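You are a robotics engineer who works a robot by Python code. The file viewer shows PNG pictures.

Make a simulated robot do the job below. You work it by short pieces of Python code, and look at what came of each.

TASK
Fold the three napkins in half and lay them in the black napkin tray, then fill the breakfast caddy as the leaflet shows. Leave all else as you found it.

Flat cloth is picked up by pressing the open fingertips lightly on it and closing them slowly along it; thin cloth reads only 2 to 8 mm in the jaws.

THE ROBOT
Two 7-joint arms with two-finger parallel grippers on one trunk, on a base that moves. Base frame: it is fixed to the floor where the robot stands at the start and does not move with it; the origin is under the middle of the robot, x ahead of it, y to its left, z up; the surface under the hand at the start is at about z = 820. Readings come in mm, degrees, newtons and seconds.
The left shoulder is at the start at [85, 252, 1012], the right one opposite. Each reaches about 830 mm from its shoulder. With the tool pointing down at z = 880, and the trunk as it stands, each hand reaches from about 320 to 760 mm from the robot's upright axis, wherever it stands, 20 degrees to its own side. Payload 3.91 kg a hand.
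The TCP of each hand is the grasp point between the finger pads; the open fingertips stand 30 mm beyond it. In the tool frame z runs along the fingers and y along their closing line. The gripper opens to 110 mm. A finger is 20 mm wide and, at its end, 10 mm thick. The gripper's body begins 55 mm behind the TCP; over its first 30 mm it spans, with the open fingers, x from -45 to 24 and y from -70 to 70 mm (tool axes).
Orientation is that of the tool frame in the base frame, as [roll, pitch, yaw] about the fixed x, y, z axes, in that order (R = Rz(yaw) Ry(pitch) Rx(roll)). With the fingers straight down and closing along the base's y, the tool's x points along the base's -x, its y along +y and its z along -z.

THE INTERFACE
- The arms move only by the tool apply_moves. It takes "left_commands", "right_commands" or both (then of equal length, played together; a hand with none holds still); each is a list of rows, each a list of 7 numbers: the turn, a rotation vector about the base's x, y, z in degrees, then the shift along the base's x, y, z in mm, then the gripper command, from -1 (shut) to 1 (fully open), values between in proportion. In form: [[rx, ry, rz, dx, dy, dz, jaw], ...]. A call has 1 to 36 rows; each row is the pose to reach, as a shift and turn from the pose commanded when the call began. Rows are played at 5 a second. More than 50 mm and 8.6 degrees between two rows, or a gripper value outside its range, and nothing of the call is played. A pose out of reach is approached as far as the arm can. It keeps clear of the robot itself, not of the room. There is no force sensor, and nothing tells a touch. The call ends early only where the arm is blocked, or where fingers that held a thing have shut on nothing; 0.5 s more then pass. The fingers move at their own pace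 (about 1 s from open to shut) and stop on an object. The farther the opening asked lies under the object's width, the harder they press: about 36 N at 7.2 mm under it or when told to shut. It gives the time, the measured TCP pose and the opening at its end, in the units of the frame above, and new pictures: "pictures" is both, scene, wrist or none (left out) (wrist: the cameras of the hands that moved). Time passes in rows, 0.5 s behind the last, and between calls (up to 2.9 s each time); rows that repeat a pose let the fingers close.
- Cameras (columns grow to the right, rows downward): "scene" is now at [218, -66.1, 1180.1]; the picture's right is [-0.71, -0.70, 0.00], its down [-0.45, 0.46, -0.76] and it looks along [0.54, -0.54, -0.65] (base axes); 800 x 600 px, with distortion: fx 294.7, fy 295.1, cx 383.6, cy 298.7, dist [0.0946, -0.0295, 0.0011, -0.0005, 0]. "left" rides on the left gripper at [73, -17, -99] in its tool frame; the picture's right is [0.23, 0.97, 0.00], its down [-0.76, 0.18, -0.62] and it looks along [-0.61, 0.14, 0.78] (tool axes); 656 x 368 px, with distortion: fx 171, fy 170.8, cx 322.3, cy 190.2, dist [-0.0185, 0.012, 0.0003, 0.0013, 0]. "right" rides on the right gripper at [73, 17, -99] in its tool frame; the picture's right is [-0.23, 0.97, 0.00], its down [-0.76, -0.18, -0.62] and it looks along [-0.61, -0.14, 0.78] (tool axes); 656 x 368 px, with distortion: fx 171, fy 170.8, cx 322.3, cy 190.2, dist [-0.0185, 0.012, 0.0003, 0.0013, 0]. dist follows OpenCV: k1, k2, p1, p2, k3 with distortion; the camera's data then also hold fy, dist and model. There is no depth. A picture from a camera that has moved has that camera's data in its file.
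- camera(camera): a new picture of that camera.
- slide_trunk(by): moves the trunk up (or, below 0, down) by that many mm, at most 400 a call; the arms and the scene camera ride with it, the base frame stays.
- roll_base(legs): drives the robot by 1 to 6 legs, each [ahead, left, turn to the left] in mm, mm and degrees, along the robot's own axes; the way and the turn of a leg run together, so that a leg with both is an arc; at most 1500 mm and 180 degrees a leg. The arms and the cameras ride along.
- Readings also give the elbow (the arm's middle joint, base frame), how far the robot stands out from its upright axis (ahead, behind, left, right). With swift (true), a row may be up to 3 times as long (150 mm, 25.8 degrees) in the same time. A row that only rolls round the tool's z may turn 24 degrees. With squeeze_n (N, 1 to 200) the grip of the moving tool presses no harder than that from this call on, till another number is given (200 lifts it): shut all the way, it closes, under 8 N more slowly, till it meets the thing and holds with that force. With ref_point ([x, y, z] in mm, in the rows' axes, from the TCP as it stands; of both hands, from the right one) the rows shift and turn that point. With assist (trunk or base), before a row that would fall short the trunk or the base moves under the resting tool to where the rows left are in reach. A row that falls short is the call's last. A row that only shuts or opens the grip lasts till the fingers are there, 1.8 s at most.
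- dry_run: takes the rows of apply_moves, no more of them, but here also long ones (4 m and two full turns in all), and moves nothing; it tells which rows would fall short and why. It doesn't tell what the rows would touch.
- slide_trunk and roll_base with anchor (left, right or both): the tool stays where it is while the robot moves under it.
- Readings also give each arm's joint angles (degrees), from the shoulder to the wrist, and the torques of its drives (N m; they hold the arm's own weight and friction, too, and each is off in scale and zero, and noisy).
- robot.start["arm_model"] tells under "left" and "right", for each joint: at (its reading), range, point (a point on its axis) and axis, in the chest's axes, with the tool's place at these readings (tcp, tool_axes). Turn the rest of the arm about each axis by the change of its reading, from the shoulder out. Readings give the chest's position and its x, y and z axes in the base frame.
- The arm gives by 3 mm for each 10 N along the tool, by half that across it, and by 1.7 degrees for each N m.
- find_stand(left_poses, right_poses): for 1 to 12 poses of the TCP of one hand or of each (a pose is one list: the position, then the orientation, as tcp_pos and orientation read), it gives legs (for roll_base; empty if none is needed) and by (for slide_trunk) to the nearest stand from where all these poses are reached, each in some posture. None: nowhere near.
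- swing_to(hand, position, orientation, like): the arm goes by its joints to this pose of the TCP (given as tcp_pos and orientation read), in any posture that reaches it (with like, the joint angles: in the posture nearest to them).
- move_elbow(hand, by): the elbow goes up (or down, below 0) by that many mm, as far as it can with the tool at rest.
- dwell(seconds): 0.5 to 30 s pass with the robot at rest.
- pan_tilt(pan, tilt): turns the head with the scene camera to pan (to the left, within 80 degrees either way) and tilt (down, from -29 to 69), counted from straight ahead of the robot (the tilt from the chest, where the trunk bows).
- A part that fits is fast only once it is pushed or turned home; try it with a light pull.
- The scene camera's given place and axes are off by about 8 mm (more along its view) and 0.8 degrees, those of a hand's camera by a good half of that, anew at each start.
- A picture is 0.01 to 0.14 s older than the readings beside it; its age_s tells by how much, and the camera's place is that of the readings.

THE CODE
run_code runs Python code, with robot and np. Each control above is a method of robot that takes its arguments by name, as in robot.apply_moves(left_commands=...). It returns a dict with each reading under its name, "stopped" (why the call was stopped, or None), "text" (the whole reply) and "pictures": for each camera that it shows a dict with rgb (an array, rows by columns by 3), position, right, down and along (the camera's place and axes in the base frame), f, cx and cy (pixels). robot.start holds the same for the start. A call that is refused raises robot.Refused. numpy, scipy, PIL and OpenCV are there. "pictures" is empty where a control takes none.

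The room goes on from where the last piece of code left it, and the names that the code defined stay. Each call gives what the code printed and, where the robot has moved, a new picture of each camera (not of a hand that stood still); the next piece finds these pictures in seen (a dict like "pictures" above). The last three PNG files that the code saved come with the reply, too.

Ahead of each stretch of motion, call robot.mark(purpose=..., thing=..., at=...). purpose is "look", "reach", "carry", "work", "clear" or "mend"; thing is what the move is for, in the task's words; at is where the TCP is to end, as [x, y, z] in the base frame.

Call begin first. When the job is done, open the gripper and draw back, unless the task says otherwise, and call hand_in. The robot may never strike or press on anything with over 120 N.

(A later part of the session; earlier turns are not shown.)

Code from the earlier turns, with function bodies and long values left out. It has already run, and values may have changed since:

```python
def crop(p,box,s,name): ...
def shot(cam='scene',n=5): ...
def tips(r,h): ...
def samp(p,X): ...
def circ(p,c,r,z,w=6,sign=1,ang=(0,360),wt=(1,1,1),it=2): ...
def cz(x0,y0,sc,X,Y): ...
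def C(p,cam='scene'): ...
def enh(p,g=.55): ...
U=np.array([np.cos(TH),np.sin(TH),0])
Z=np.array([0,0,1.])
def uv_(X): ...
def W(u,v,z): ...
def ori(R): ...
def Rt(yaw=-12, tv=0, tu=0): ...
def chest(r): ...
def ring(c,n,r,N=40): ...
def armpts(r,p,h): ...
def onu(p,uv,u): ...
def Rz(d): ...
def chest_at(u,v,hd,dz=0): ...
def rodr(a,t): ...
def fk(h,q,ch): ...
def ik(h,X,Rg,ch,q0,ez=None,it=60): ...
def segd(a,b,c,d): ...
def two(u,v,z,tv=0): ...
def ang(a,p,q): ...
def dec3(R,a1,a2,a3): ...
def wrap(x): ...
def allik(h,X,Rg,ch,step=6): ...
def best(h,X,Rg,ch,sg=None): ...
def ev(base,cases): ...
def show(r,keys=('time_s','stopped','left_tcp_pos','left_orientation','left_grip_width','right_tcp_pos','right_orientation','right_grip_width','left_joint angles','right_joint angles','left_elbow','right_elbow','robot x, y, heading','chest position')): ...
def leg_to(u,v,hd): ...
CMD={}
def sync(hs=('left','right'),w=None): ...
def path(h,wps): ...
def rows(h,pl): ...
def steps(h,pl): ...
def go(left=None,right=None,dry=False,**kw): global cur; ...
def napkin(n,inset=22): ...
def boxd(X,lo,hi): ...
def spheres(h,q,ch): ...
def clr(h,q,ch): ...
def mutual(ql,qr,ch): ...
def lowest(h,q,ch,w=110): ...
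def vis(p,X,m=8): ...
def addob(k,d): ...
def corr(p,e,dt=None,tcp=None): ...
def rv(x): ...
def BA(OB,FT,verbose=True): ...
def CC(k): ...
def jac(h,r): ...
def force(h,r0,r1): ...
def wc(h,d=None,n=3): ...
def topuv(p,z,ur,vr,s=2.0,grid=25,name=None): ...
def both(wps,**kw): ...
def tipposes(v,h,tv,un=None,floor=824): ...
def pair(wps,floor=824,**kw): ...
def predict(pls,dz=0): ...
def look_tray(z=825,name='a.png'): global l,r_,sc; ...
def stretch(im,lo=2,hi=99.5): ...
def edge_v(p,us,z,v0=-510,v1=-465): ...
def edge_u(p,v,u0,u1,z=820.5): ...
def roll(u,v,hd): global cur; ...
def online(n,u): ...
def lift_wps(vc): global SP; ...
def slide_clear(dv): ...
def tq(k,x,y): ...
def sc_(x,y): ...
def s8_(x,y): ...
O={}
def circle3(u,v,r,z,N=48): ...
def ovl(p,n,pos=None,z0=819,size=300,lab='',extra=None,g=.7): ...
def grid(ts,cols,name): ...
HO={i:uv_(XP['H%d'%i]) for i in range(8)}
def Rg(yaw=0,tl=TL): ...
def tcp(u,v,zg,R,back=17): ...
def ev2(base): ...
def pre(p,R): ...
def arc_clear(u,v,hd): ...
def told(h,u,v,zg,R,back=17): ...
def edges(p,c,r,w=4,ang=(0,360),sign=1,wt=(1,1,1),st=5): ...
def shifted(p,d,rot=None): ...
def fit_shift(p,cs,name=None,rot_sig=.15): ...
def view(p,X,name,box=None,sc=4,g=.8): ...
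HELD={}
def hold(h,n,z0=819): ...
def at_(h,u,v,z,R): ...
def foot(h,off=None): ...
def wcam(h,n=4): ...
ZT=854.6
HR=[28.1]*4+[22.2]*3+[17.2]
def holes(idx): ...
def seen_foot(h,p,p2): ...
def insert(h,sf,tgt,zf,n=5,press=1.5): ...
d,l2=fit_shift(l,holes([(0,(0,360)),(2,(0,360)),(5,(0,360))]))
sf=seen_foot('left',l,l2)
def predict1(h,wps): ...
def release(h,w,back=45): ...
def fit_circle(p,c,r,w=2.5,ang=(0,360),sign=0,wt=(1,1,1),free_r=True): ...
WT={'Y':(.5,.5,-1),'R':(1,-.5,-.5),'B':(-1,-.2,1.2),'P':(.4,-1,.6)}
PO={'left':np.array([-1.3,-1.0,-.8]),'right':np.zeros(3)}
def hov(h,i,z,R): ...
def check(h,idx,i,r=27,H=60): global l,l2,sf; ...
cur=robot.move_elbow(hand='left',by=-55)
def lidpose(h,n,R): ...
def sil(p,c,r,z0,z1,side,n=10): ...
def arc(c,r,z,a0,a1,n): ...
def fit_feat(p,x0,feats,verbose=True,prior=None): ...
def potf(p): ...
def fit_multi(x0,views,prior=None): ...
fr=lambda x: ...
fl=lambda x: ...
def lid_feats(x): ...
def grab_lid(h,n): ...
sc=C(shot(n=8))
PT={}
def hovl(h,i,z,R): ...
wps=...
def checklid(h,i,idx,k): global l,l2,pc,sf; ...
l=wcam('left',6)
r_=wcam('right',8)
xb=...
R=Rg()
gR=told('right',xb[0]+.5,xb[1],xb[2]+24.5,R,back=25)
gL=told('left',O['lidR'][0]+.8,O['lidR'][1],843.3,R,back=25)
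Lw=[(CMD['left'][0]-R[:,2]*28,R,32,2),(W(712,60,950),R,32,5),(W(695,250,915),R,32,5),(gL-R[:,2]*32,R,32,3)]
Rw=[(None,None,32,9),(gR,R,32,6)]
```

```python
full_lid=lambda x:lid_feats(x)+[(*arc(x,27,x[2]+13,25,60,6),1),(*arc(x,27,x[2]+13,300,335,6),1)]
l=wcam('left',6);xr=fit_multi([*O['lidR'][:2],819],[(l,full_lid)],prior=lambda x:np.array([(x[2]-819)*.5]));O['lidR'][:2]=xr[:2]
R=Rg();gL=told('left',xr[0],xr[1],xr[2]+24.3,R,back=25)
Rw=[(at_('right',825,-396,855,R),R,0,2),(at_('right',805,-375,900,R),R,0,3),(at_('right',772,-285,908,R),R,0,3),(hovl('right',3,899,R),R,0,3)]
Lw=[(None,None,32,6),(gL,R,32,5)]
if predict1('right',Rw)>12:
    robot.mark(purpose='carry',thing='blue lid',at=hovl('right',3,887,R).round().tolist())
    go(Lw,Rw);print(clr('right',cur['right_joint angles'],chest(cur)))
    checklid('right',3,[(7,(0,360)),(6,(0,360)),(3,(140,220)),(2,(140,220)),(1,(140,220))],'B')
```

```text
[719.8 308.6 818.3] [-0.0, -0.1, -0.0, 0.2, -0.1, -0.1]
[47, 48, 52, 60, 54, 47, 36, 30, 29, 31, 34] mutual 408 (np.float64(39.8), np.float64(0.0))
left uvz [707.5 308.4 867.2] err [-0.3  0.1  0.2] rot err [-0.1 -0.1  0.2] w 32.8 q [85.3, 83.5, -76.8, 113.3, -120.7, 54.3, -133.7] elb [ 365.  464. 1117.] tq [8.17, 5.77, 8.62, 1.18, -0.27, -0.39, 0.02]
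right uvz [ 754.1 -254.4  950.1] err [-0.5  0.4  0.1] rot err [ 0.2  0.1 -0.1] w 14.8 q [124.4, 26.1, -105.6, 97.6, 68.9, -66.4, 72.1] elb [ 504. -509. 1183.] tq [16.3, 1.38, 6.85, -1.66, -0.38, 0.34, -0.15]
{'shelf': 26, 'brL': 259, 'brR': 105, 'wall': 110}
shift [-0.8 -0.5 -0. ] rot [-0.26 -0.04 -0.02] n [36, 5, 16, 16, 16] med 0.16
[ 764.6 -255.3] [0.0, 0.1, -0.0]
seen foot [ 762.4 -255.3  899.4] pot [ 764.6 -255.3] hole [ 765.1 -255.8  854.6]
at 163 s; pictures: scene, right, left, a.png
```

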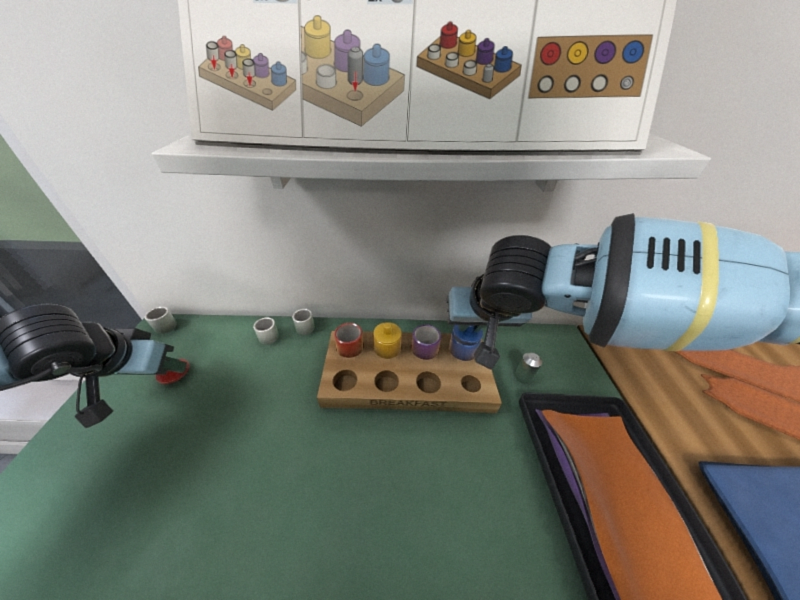

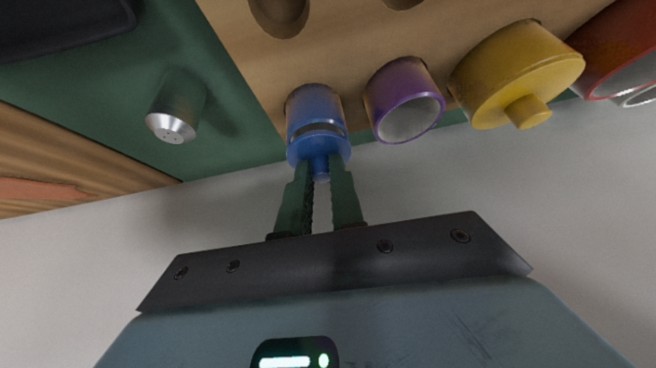

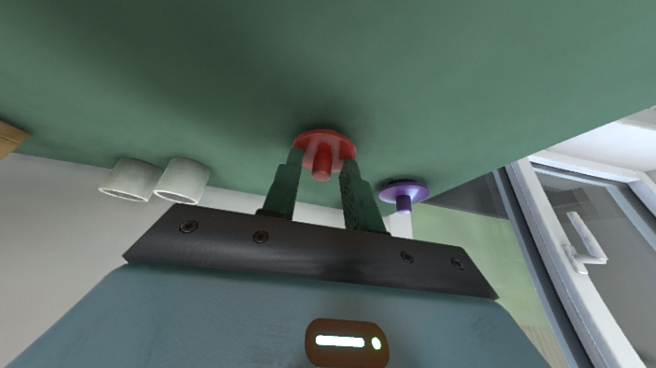

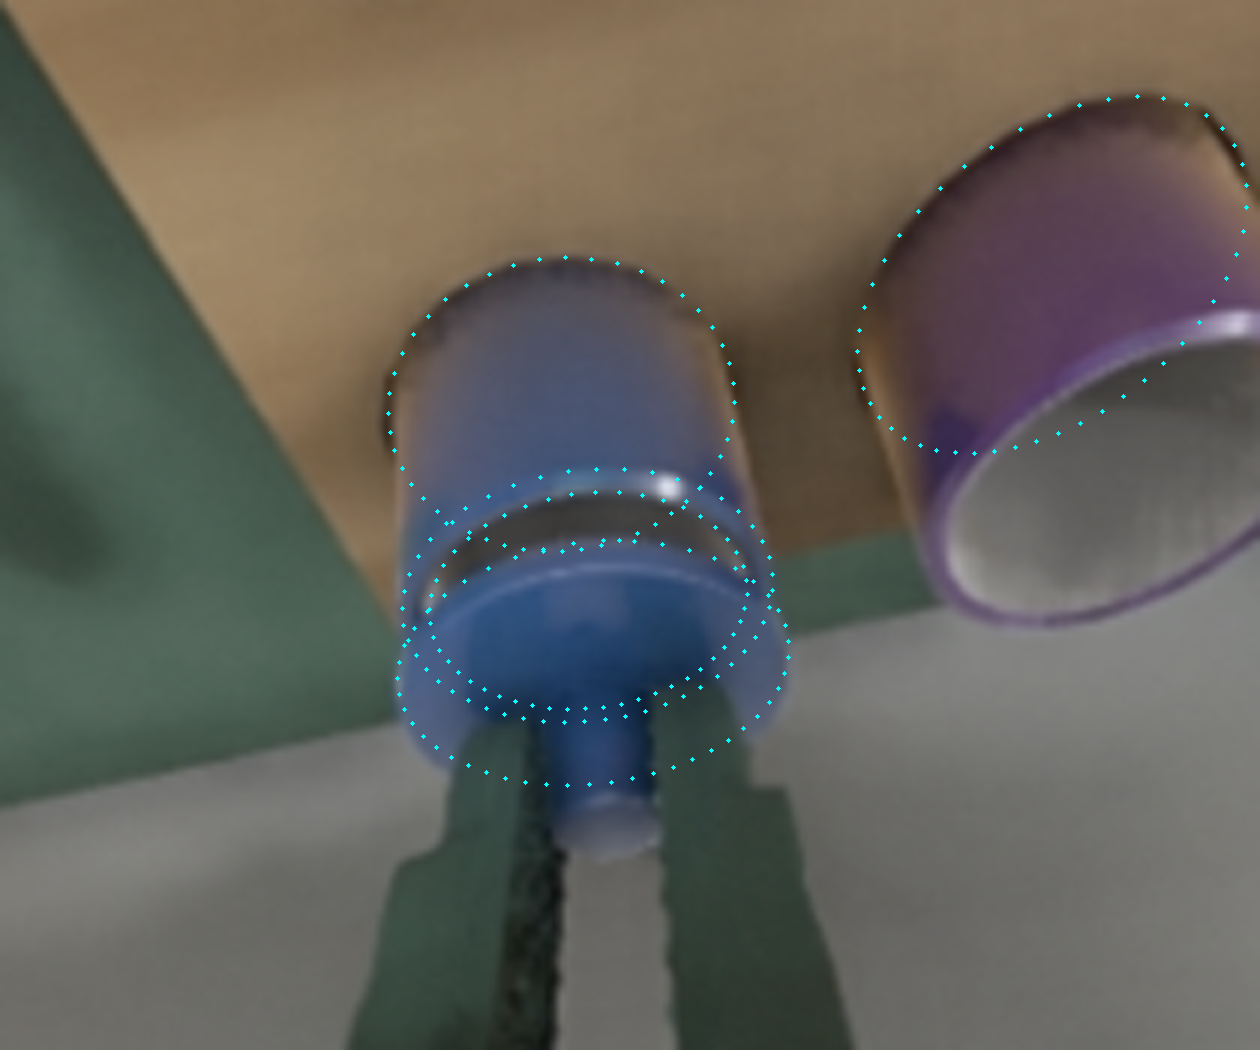

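```python
z=insert('right',sf,[764.3,-255.3],887,n=3,press=1.5)
r_=wcam('right',6);crop(enh(r_,.7),(240,70,420,215),7,'a.png')
robot.mark(purpose='reach',thing='red lid',at=gL.round().tolist())
go(left=[(None,None,0,1)],squeeze_n=15);p,x=grab_lid('left','lidR')
```

```text
right uvz [ 756.4 -254.1  937.6] err [0.4 0.3 1.4] rot err [ 0.2  0.1 -0.1] w 14.8 q [122.9, 25.7, -106.0, 96.8, 67.5, -65.6, 72.5] elb [ 506. -508. 1175.] tq [15.64, 0.95, 6.53, -1.67, -0.38, 0.34, -0.14]
foot z 886.9 force [-0.9 -0.8  1.6]
left uvz [707.  308.4 868.1] err [-0.8  0.1  1.1] rot err [-0.1 -0.2  0.2] w 14.8 q [85.2, 83.5, -76.7, 113.4, -120.8, 54.3, -133.7] elb [ 365.  464. 1117.] tq [6.88, 5.65, 7.13, 0.89, 0.18, -0.03, 0.02]
[719.7 308.8 818.4] [-0.1, -0.1, -0.1, 0.0]
('lidR', array([11.42954118,  0.07808597, 47.70752799]))
at 166 s; pictures: scene, right, left, a.png
```

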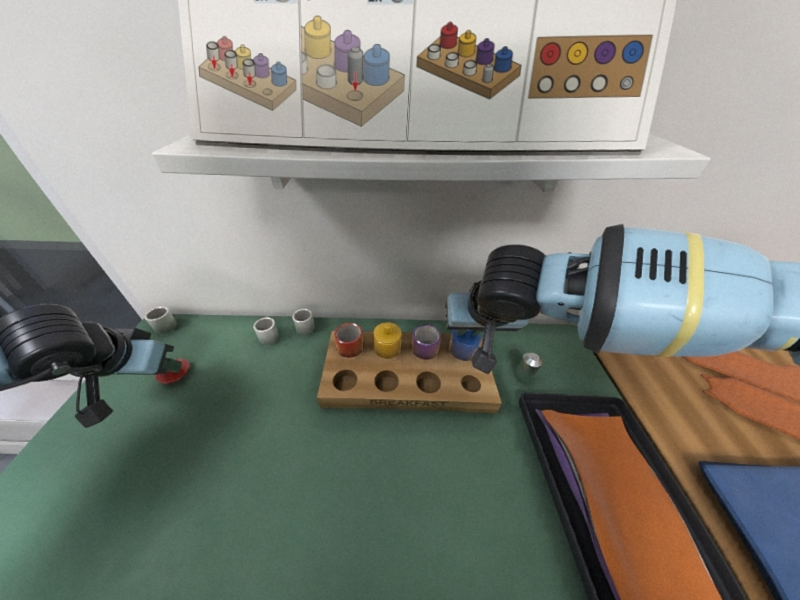

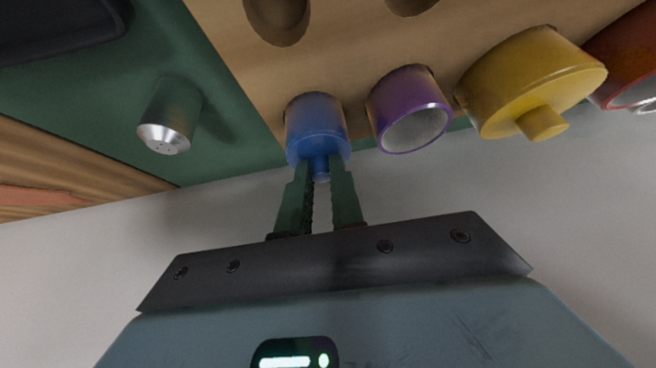

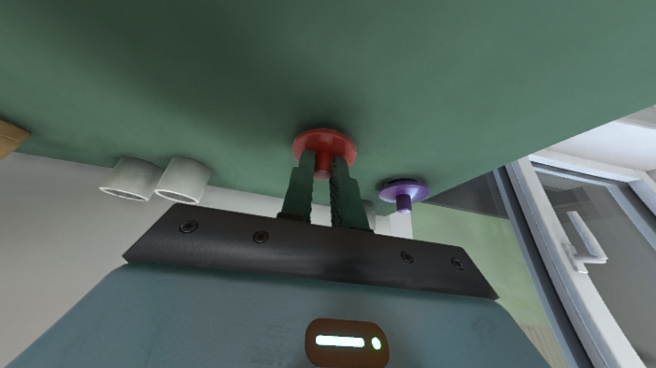

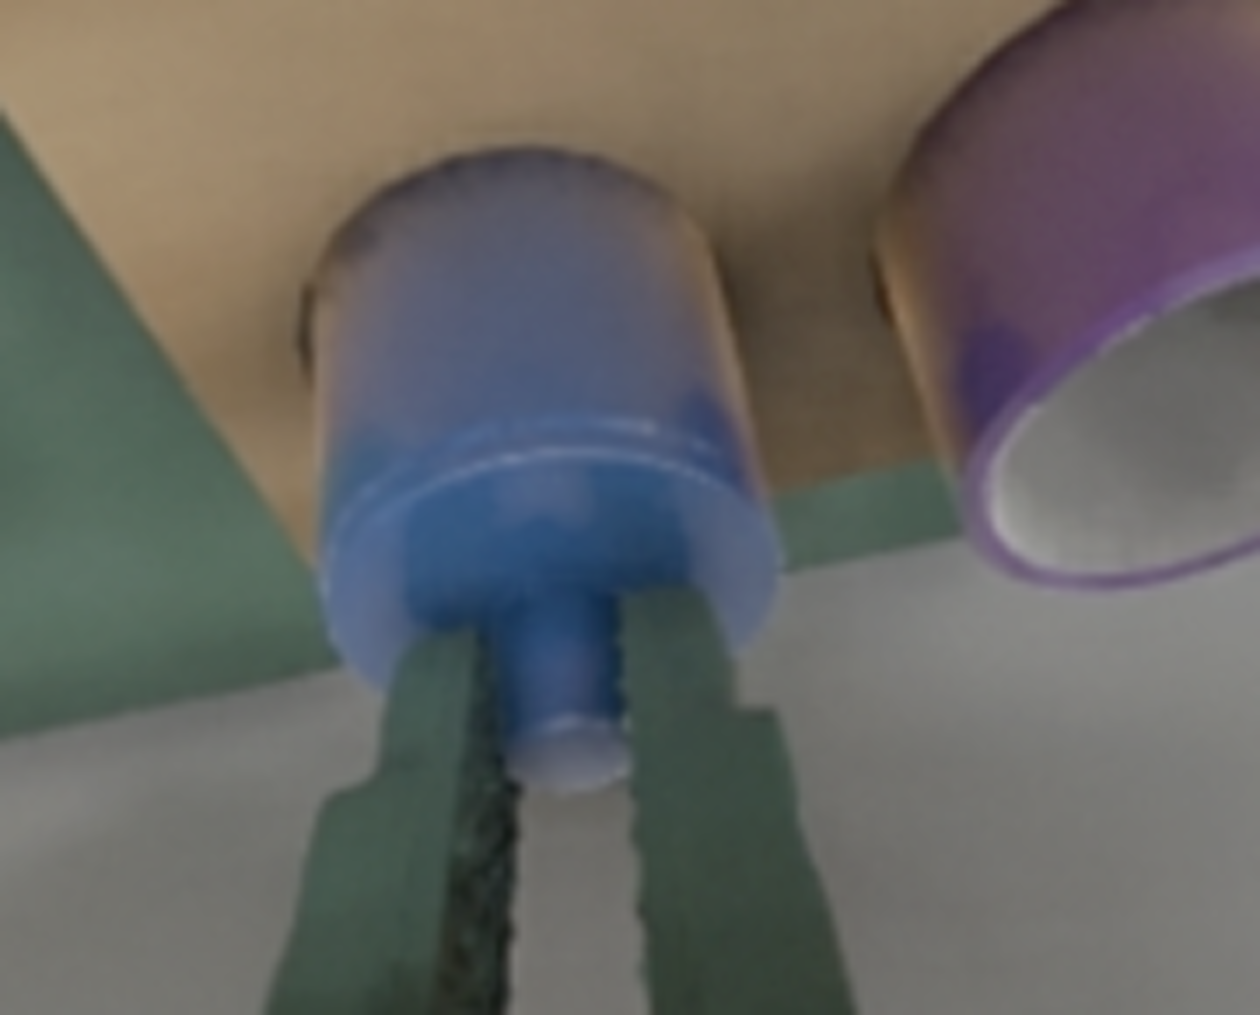

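```python
R=Rg();O['shk'][:2]=(731.5,-369.5);gS=told('right',*O['shk'][:2],861,R)
robot.mark(purpose='clear',thing='blue lid',at=(CMD['right'][0]-R[:,2]*28).round().tolist())
go(right=[(np.array(cur['right_tcp_pos']),None,30,1)])
Rw=[(CMD['right'][0]-R[:,2]*22-U*6,R,32,2),(W(705,-325,945),R,42,5),(gS-R[:,2]*45,R,46,6)]
Lw=[(at_('left',720,306,850,R),R,0,2),(at_('left',730,200,892,R),R,0,4),(at_('left',755,30,908,R),R,0,4),(hovl('left',0,899,R),R,0,3)]
Lw[2]=Lw[2][:3]+(5,);Rw[2]=Rw[2][:3]+(7,)
if min(predict1('right',Rw),predict1('left',Lw))>12:
    robot.mark(purpose='carry',thing='red lid',at=hovl('left',0,887,R).round().tolist())
    go(Lw,Rw)
    checklid('left',0,[(4,(0,360)),(5,(0,360)),(0,(140,220)),(1,(140,220)),(2,(140,220))],'R')
```

```text
right uvz [ 755.9 -254.2  937.4] err [-0.2 -0.1 -0.1] rot err [ 0.1  0.1 -0.1] w 30.0 q [123.0, 25.7, -106.0, 96.9, 67.5, -65.6, 72.5] elb [ 506. -508. 1175.] tq [16.05, 1.74, 6.84, -1.72, -0.31, 0.32, -0.16]
[28, 28, 33, 41, 53, 66, 74, 77, 79, 83, 86, 89, 93, 97] mutual 408 (np.float64(20.8), np.float64(0.0))
[157, 157, 156, 153, 126, 99, 77, 60, 54, 51, 49, 49, 51, 52] mutual 65 (np.float64(38.1), np.float64(0.0))
left uvz [753.5 -27.4 949.3] err [ 0.6 -0.2 -0.3] rot err [-0.  -0.2  0.2] w 14.8 q [101.6, 32.1, -77.1, 105.8, -127.9, 91.7, -104.2] elb [ 572.  265. 1079.] tq [15.35, 0.33, 8.95, 1.68, -0.49, -0.22, -0.03]
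right uvz [ 704.3 -370.   920.6] err [ 0.4 -0.5  0.4] rot err [ 0.2 -0.1 -0. ] w 45.9 q [123.3, 46.9, -109.5, 111.8, 62.7, -61.8, 67.8] elb [ 430. -605. 1168.] tq [13.73, 1.27, 6.63, -0.94, -0.39, 0.42, -0.15]
shift [-5.1 -2.4 -2.7] rot [-0.02 -1.53  0.34] n [33, 0, 16, 16, 16] med 0.13
[764.  -27.3] [-0.1, 0.2, -0.0]
seen foot [763.5 -28.2 900.1] pot [764.  -27.3] hole [764.1 -27.9 854.6]
at 170 s; pictures: scene, right, left, a.png
```

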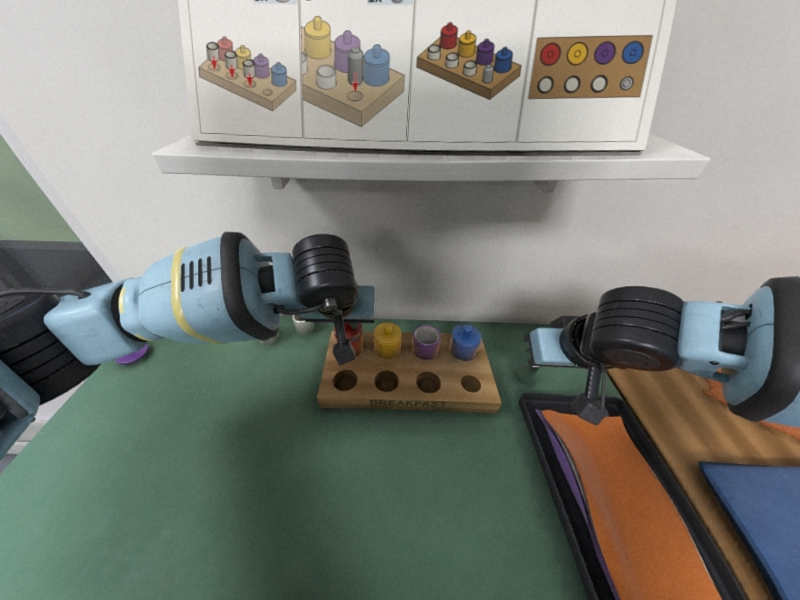

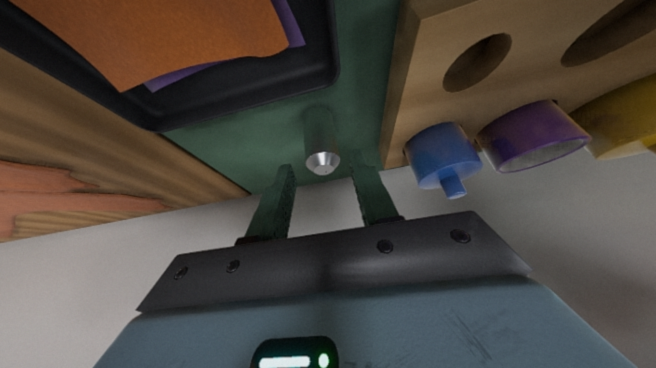

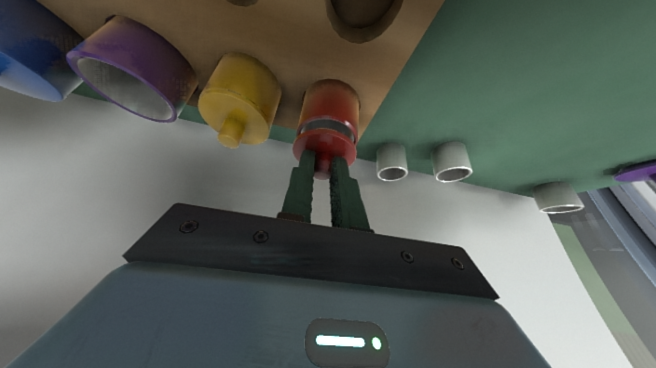

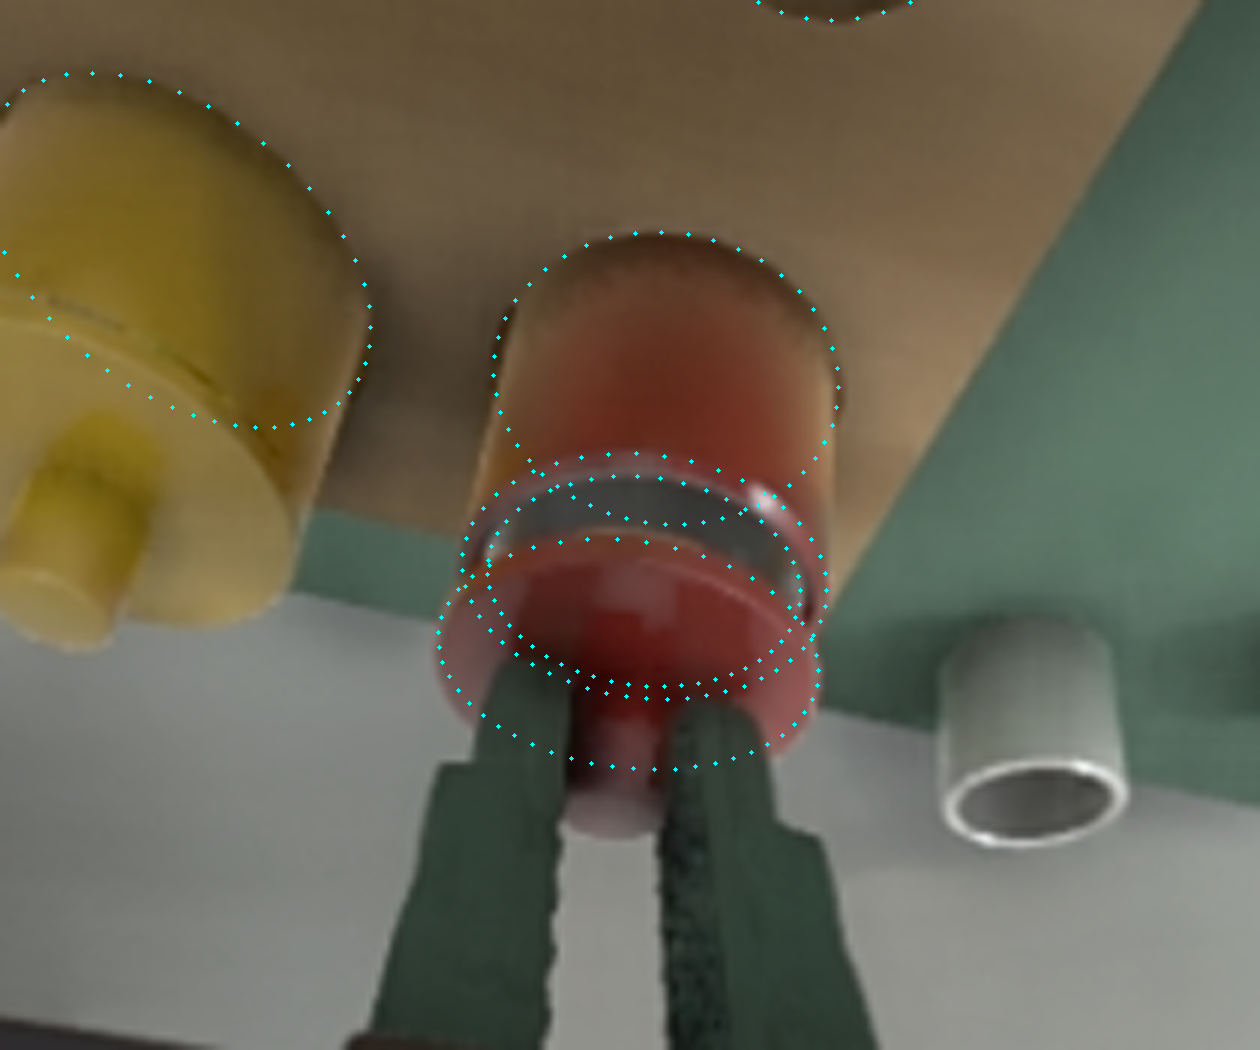

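```python
sf[2]=899.6
z=insert('left',sf,[764.0,-27.4],887,n=3,press=1.8)
l=wcam('left',6);crop(enh(l,.8),(240,70,420,215),7,'a.png')
ch=chest(cur)
for yaw in(0,12,20):
    R3=Rg(yaw);g=told('left',*O['lidP'][:2],843.3,R3,back=25)
    for p in(g,g-R3[:,2]*32):
        S=[x for x in allik('left',p,R3,ch) if x[0][5]>0 and x[0][0]>0];S.sort(key=lambda x:x[2][2]);print(yaw,[(int(x[2][2]),x[0].round().astype(int).tolist()) for x in S if 1070<x[2][2]<1150])
```

```text
left uvz [753.9 -26.2 936.4] err [-0.   0.4  1.5] rot err [-0.1 -0.2  0.2] w 14.8 q [100.5, 32.4, -77.9, 105.6, -129.2, 90.3, -104.0] elb [ 569.  265. 1073.] tq [14.34, -0.05, 8.12, 1.26, -0.31, -0.19, 0.12]
foot z 886.7 force [-1.1  1.   2.7]
0 [(1083, [50, 79, -33, 92, -109, 55, -162]), (1090, [107, -4, 99, 92, 128, 79, 92]), (1104, [68, 82, -55, 92, -106, 51, -161]), (1111, [111, -3, 104, 92, 124, 75, 89]), (1125, [99, 83, -90, 92, -103, 46, -159]), (1132, [115, -2, 108, 92, 121, 71, 86]), (1146, [130, 82, -126, 92, -100, 42, -158])]
0 [(1070, [31, 77, -7, 97, -111, 63, -163]), (1088, [106, -5, 94, 97, 128, 85, 92]), (1092, [36, 81, -16, 97, -108, 59, -162]), (1110, [111, -4, 98, 97, 125, 81, 89]), (1115, [52, 85, -36, 97, -105, 54, -160]), (1133, [115, -4, 103, 97, 121, 77, 87]), (1137, [113, 87, -101, 97, -102, 50, -159])]
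12 [(1085, [106, -7, 98, 95, 128, 73, 104]), (1087, [58, 79, -43, 95, -116, 58, -144]), (1107, [110, -7, 103, 95, 125, 70, 101]), (1109, [79, 82, -68, 95, -114, 53, -141]), (1128, [115, -5, 107, 95, 122, 66, 98]), (1131, [109, 82, -102, 95, -111, 49, -139]), (1149, [119, -4, 112, 95, 119, 62, 96])]
12 [(1075, [38, 78, -15, 100, -118, 65, -145]), (1081, [105, -9, 92, 100, 128, 80, 104]), (1098, [47, 82, -29, 100, -115, 61, -143]), (1104, [110, -9, 97, 100, 125, 76, 102]), (1121, [75, 85, -60, 100, -113, 57, -141]), (1127, [114, -8, 102, 100, 122, 72, 99]), (1144, [129, 85, -118, 100, -110, 52, -139])]
20 [(1082, [106, -9, 97, 96, 127, 70, 113]), (1090, [65, 79, -50, 96, -120, 60, -132]), (1104, [110, -9, 102, 96, 124, 66, 110]), (1112, [87, 81, -76, 96, -118, 56, -130]), (1126, [114, -8, 107, 96, 122, 62, 107]), (1134, [114, 81, -106, 96, -116, 52, -127]), (1147, [118, -6, 112, 96, 119, 58, 104])]
20 [(1078, [45, 78, -24, 101, -122, 68, -134]), (1078, [104, -11, 91, 101, 127, 76, 113]), (1101, [59, 82, -41, 101, -119, 64, -131]), (1101, [109, -11, 96, 101, 125, 72, 111]), (1124, [90, 84, -76, 101, -117, 60, -129]), (1124, [113, -11, 101, 101, 122, 68, 108]), (1147, [131, 83, -121, 101, -114, 55, -126]), (1147, [118, -9, 106, 101, 119, 64, 105])]
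at 171 s; pictures: scene, left, a.png
```

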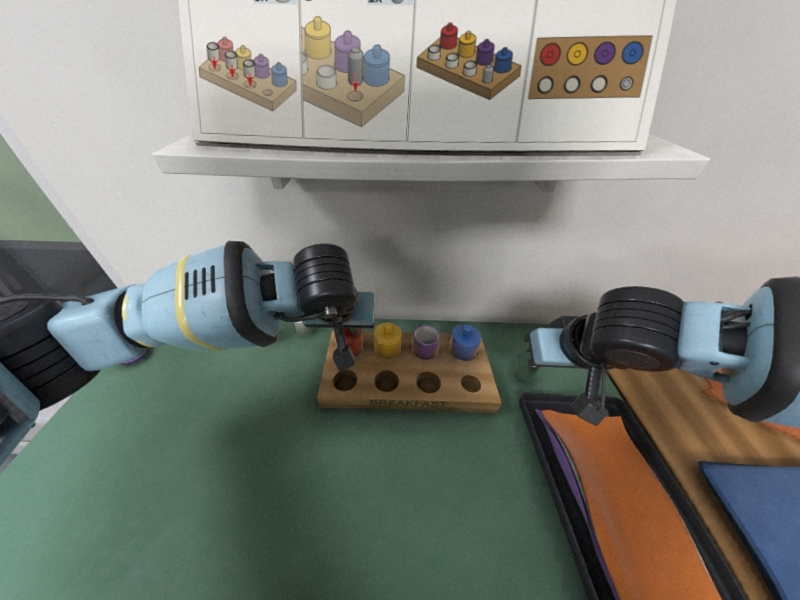

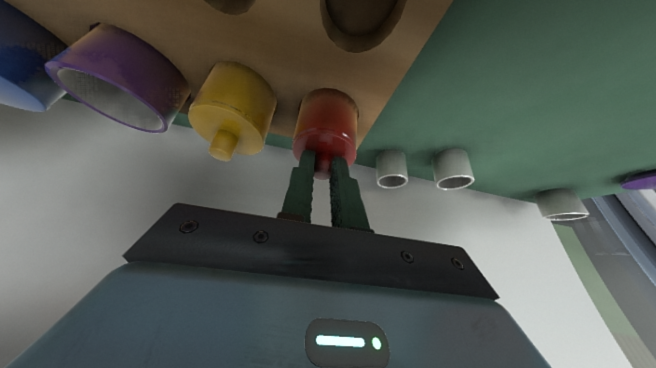

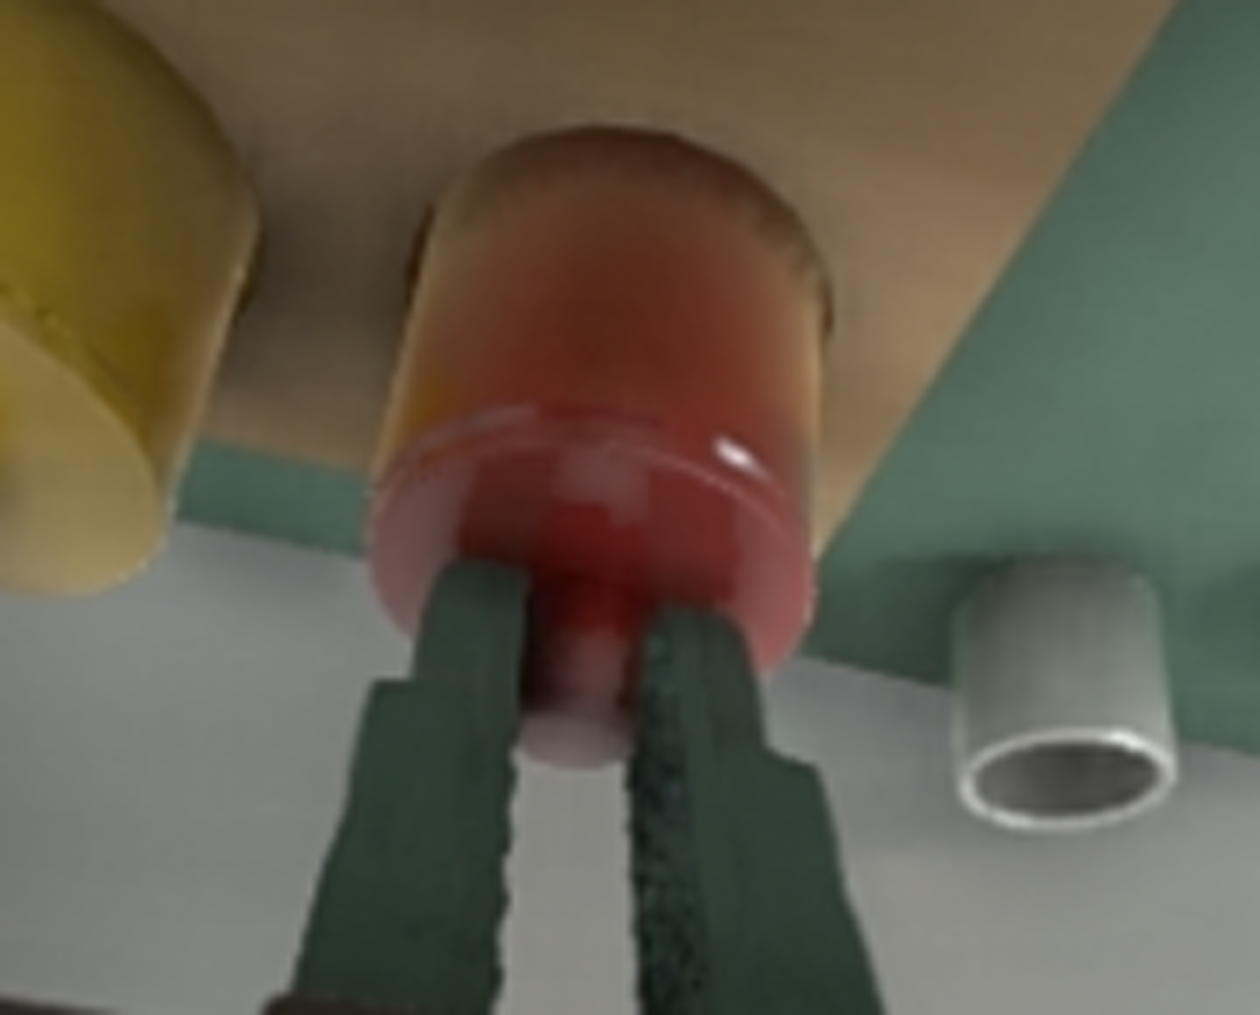

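```python
R=Rg();R3=Rg(20);gL=told('left',O['lidP'][0]+.5,O['lidP'][1],843.5,R3,back=25)
robot.mark(purpose='clear',thing='red lid',at=(CMD['left'][0]-R[:,2]*28).round().tolist())
go(left=[(np.array(cur['left_tcp_pos']),None,30,1)])
Lw=[(CMD['left'][0]-R[:,2]*28,R,32,2),(W(740,130,945),Rg(6),32,5),(W(738,330,912),Rg(17),32,6),(gL-R3[:,2]*30,R3,32,3)]
go(left=Lw+[(gL,R3,32,2),(gL+30*Z,R3,32,2),(W(740,200,945),Rg(10),32,7),(W(753,-180,950),Rg(-5),32,9)],dry=True)
if predict1('left',Lw)>15:
    robot.mark(purpose='reach',thing='purple lid',at=gL.round().tolist())
    go(left=Lw)
    l=wcam('left',6);xr=fit_multi([*O['lidP'][:2],819],[(l,full_lid)],prior=lambda x:np.array([(x[2]-819)*.5]))
    view(l,np.vstack([circle3(*xr[:2],r,xr[2]+z) for r,z in((27,9),(27,13),(7.5,31.8))]),'a.png',box=(270,95,380,175),sc=8)
```

```text
left uvz [753.8 -26.2 935.9] err [-0.1 -0.  -0.5] rot err [-0.  -0.2  0.2] w 30.0 q [100.5, 32.4, -77.9, 105.6, -129.2, 90.3, -104.0] elb [ 569.  266. 1072.] tq [15.66, 0.26, 8.88, 1.87, -0.45, -0.15, 0.02]
{'left': (36, (np.float64(48.6), np.float64(1.8)))}
every row is in reach
[53, 46, 47, 50, 53, 58, 62, 72, 90, 113, 114, 113, 112, 111, 111, 110] mutual 187 (np.float64(41.5), np.float64(1.8))
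left uvz [736.6 404.2 894.6] err [-0.1  0.2  0.2] rot err [0.1 0.1 0.1] w 32.8 q [85.9, 83.7, -71.5, 100.4, -117.0, 60.3, -129.1] elb [ 364.  464. 1121.] tq [8.9, 6.65, 9.12, 1.33, -0.31, -0.19, 0.1]
[763.2 412.7 817.9] [0.1, -0.2, -0.1, 0.2, 0.2, -0.0]
at 175 s; pictures: scene, left, a.png
```

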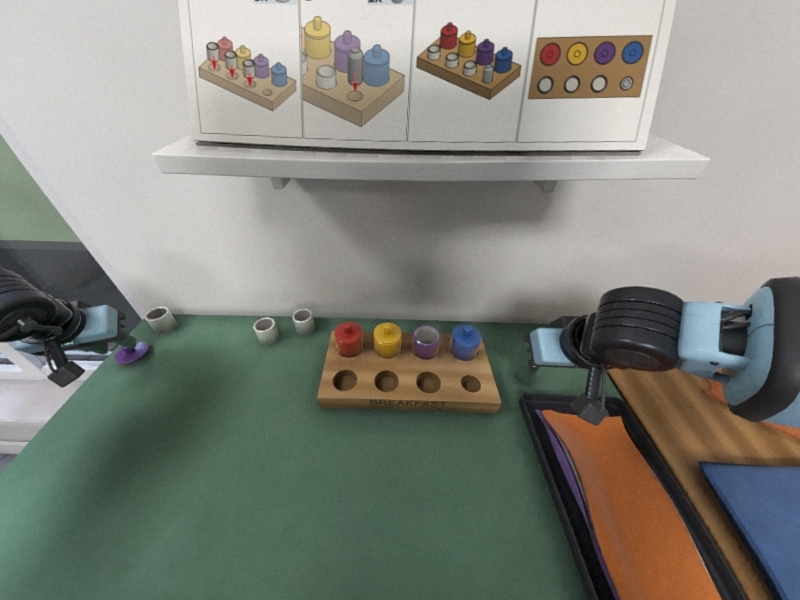

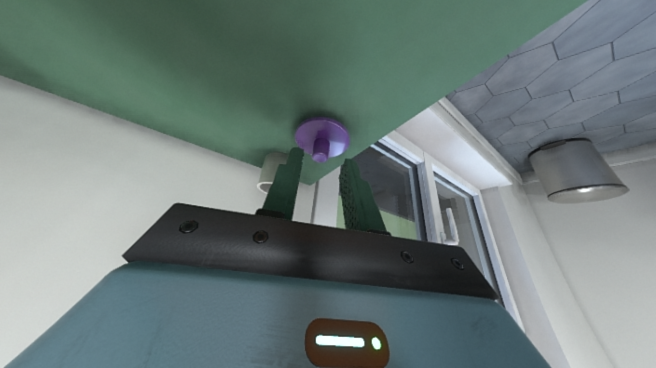

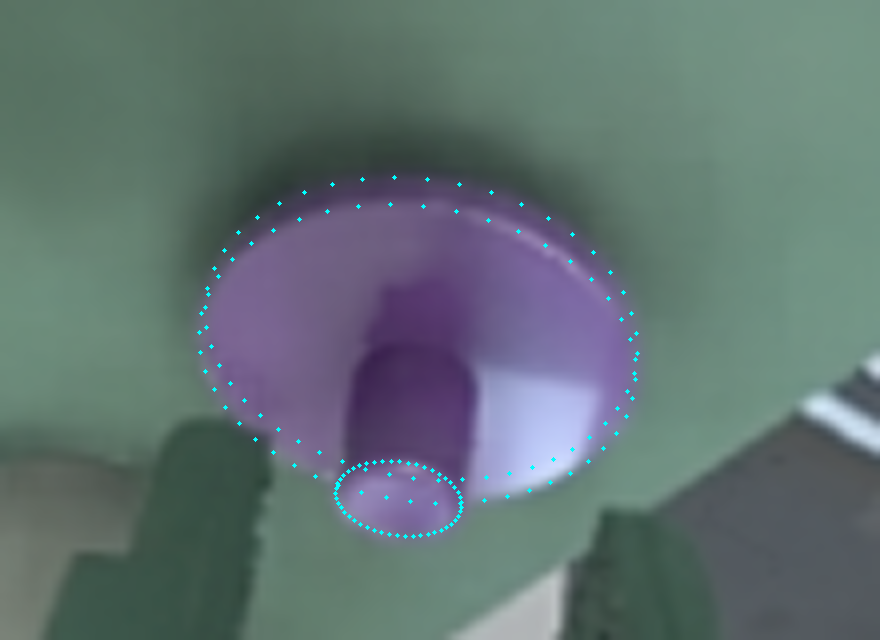

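```python
O['lidP'][:2]=(762.4,412.4);gL=told('left',*O['lidP'][:2],843.4,R3,back=25)
go(left=[(gL,R3,32,3)]);go(left=[(None,None,0,1)],squeeze_n=15)
p=wcam('left',6);lf20=lambda x:[(*arc(x,27,x[2]+9,130,270,24),1),(*arc(x,27,x[2]+13,80,130,8),1),(*arc(x,27,x[2]+13,270,320,8),1),(*arc(x,7.5,x[2]+31.8,-30,70,8),.7)]
x=fit_multi([*O['lidP'][:2],819.3],[(p,lf20)],prior=lambda x:np.array([(x[2]-819.3)*1.0]));O['lidP'][:2]=x[:2];hold('left','lidP',x[2]);print(HELD['left'])
R4=Rg(-4)
wps=[(at_('left',761,409,850,R3),R3,0,2),(at_('left',742,270,890,Rg(15)),Rg(15),0,5),(at_('left',714,20,907,Rg(4)),Rg(4),0,6),(at_('left',722,-155,907,R4),R4,0,5),(hovl('left',2,899,R4),R4,0,3)]
if predict1('left',wps)>15 and cur['left_grip_width']>12:
    robot.mark(purpose='carry',thing='purple lid',at=hovl('left',2,887,R4).round().tolist())
    go(left=wps)
    checklid('left',2,[(5,(0,360)),(6,(0,360)),(3,(140,220)),(1,(140,220)),(2,(140,220))],'P')
```

```text
left uvz [751.1 408.2 868.2] err [-0.   0.1  0.4] rot err [ 0.  -0.   0.1] w 32.8 q [89.2, 80.5, -78.1, 95.2, -117.7, 56.3, -129.4] elb [ 380.  458. 1113.] tq [8.46, 6.72, 8.67, 0.52, -0.13, -0.25, 0.07]
left uvz [750.9 408.1 868.2] err [-0.3  0.   0.4] rot err [0.1 0.1 0.1] w 15.1 q [89.1, 80.6, -78.0, 95.3, -117.7, 56.4, -129.3] elb [ 380.  458. 1113.] tq [8.82, 6.2, 8.97, 0.85, -0.19, -0.18, 0.06]
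[762.3 412.6 818.9] [-0.0, -0.2, -0.4, 0.2]
('lidP', array([11.39595077, -0.0673048 , 47.12620293]))
[97, 98, 101, 105, 111, 116, 122, 102, 79, 66, 65, 65, 66, 63, 59, 56, 54, 52, 51, 51, 51] mutual 43 (np.float64(44.8), np.float64(1.8))
left uvz [ 754.1 -177.8  949.1] err [0.1 0.5 0. ] rot err [0.1 0.2 0. ] w 14.8 q [104.8, 8.2, -80.4, 85.6, -128.9, 90.7, -103.7] elb [ 595.  127. 1086.] tq [17.55, -1.17, 8.79, 2.05, -0.47, -0.15, 0.08]
shift [-6.2 -1.4 -3.1] rot [-0.26 -1.72  0.07] n [44, 33, 16, 16, 16] med 0.16
[ 764.5 -179.6] [0.0, 0.2, -0.0]
seen foot [ 763.  -179.5  900.4] pot [ 764.5 -179.6] hole [ 765.  -179.9  854.6]
at 182 s; pictures: scene, left, a.png
```

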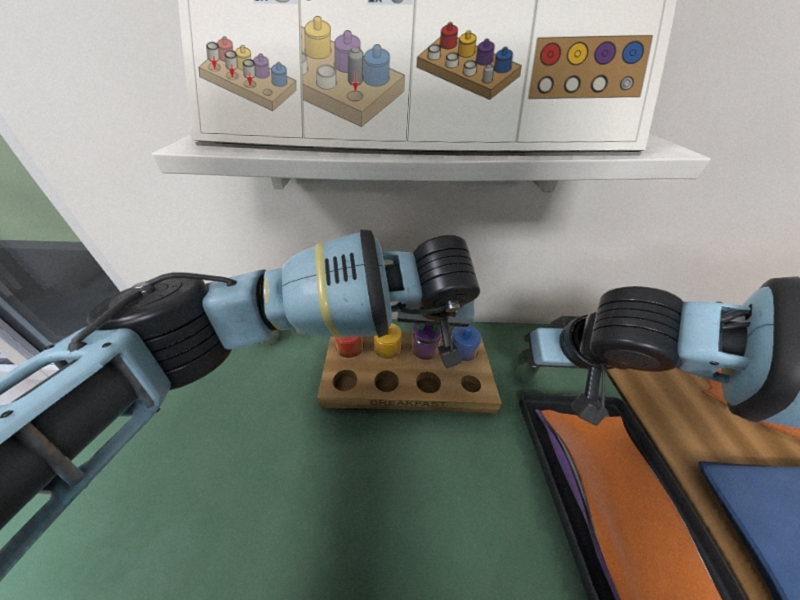

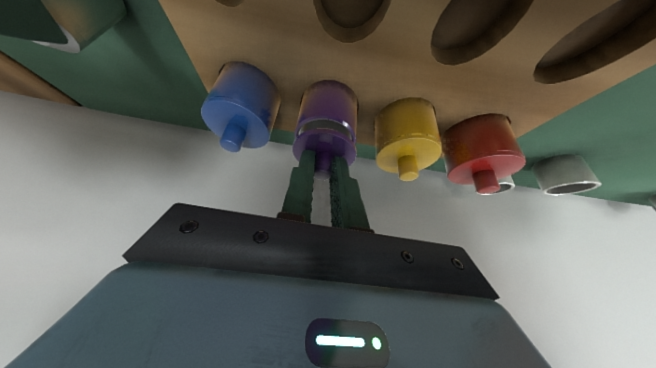

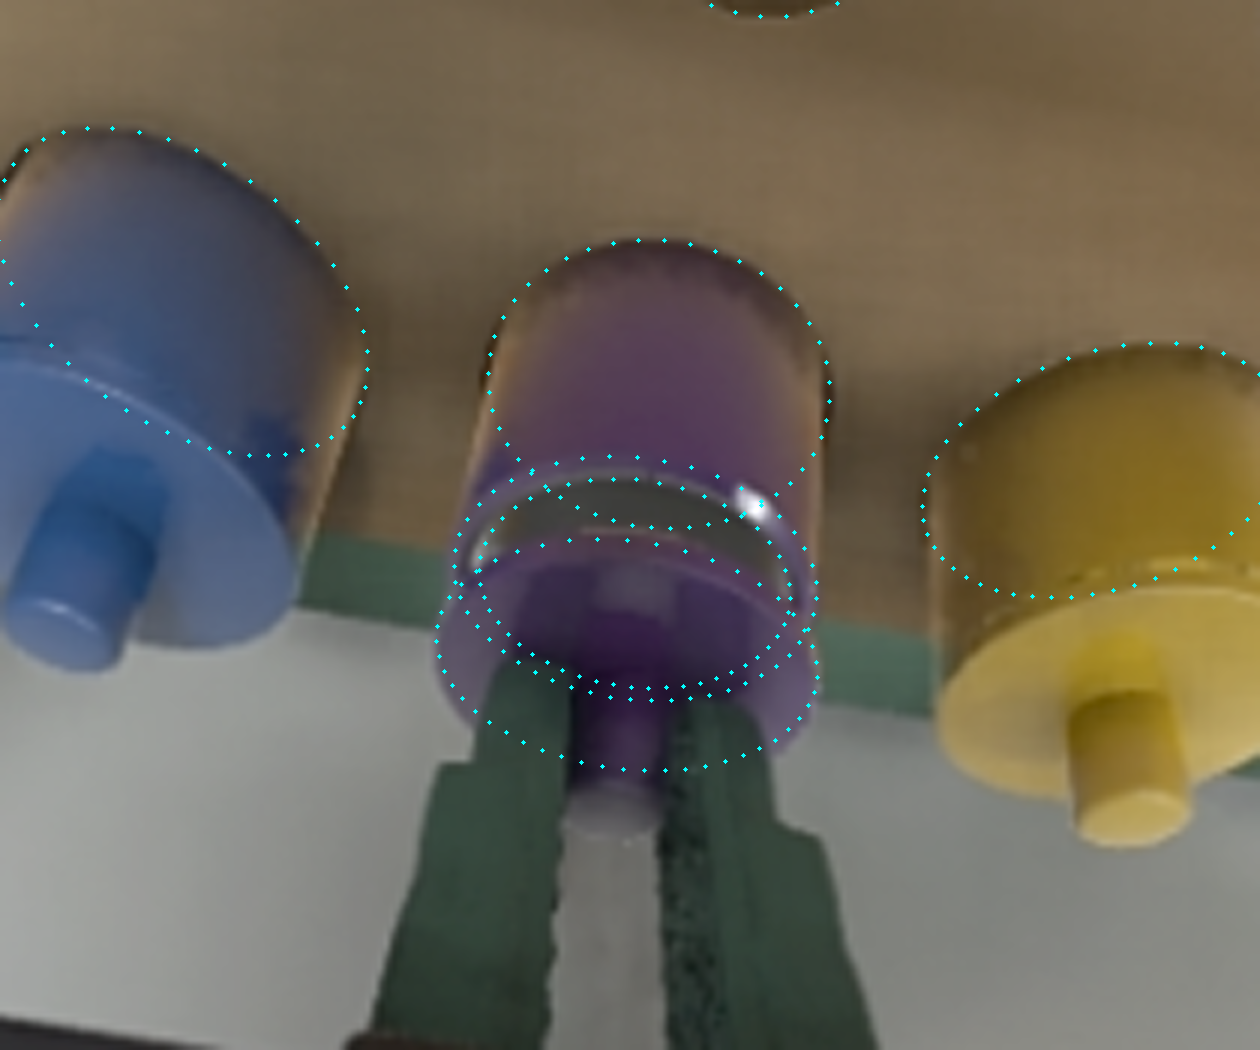

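```python
sf[2]=899.5
z=insert('left',sf,[764.5,-179.6],887,n=3,press=1.8)
l=wcam('left',6);crop(enh(l,.7),(240,70,420,215),7,'a.png')
```

```text
left uvz [ 755.7 -178.3  936.3] err [-0.  -0.4  1.5] rot err [0.1 0.1 0. ] w 14.8 q [103.8, 8.2, -81.3, 84.9, -129.8, 89.4, -103.6] elb [ 594.  126. 1080.] tq [16.67, -2.01, 7.4, 1.67, -0.37, -0.09, 0.08]
foot z 886.7 force [-0.9  1.8  2.9]
at 184 s; pictures: scene, left, a.png
```

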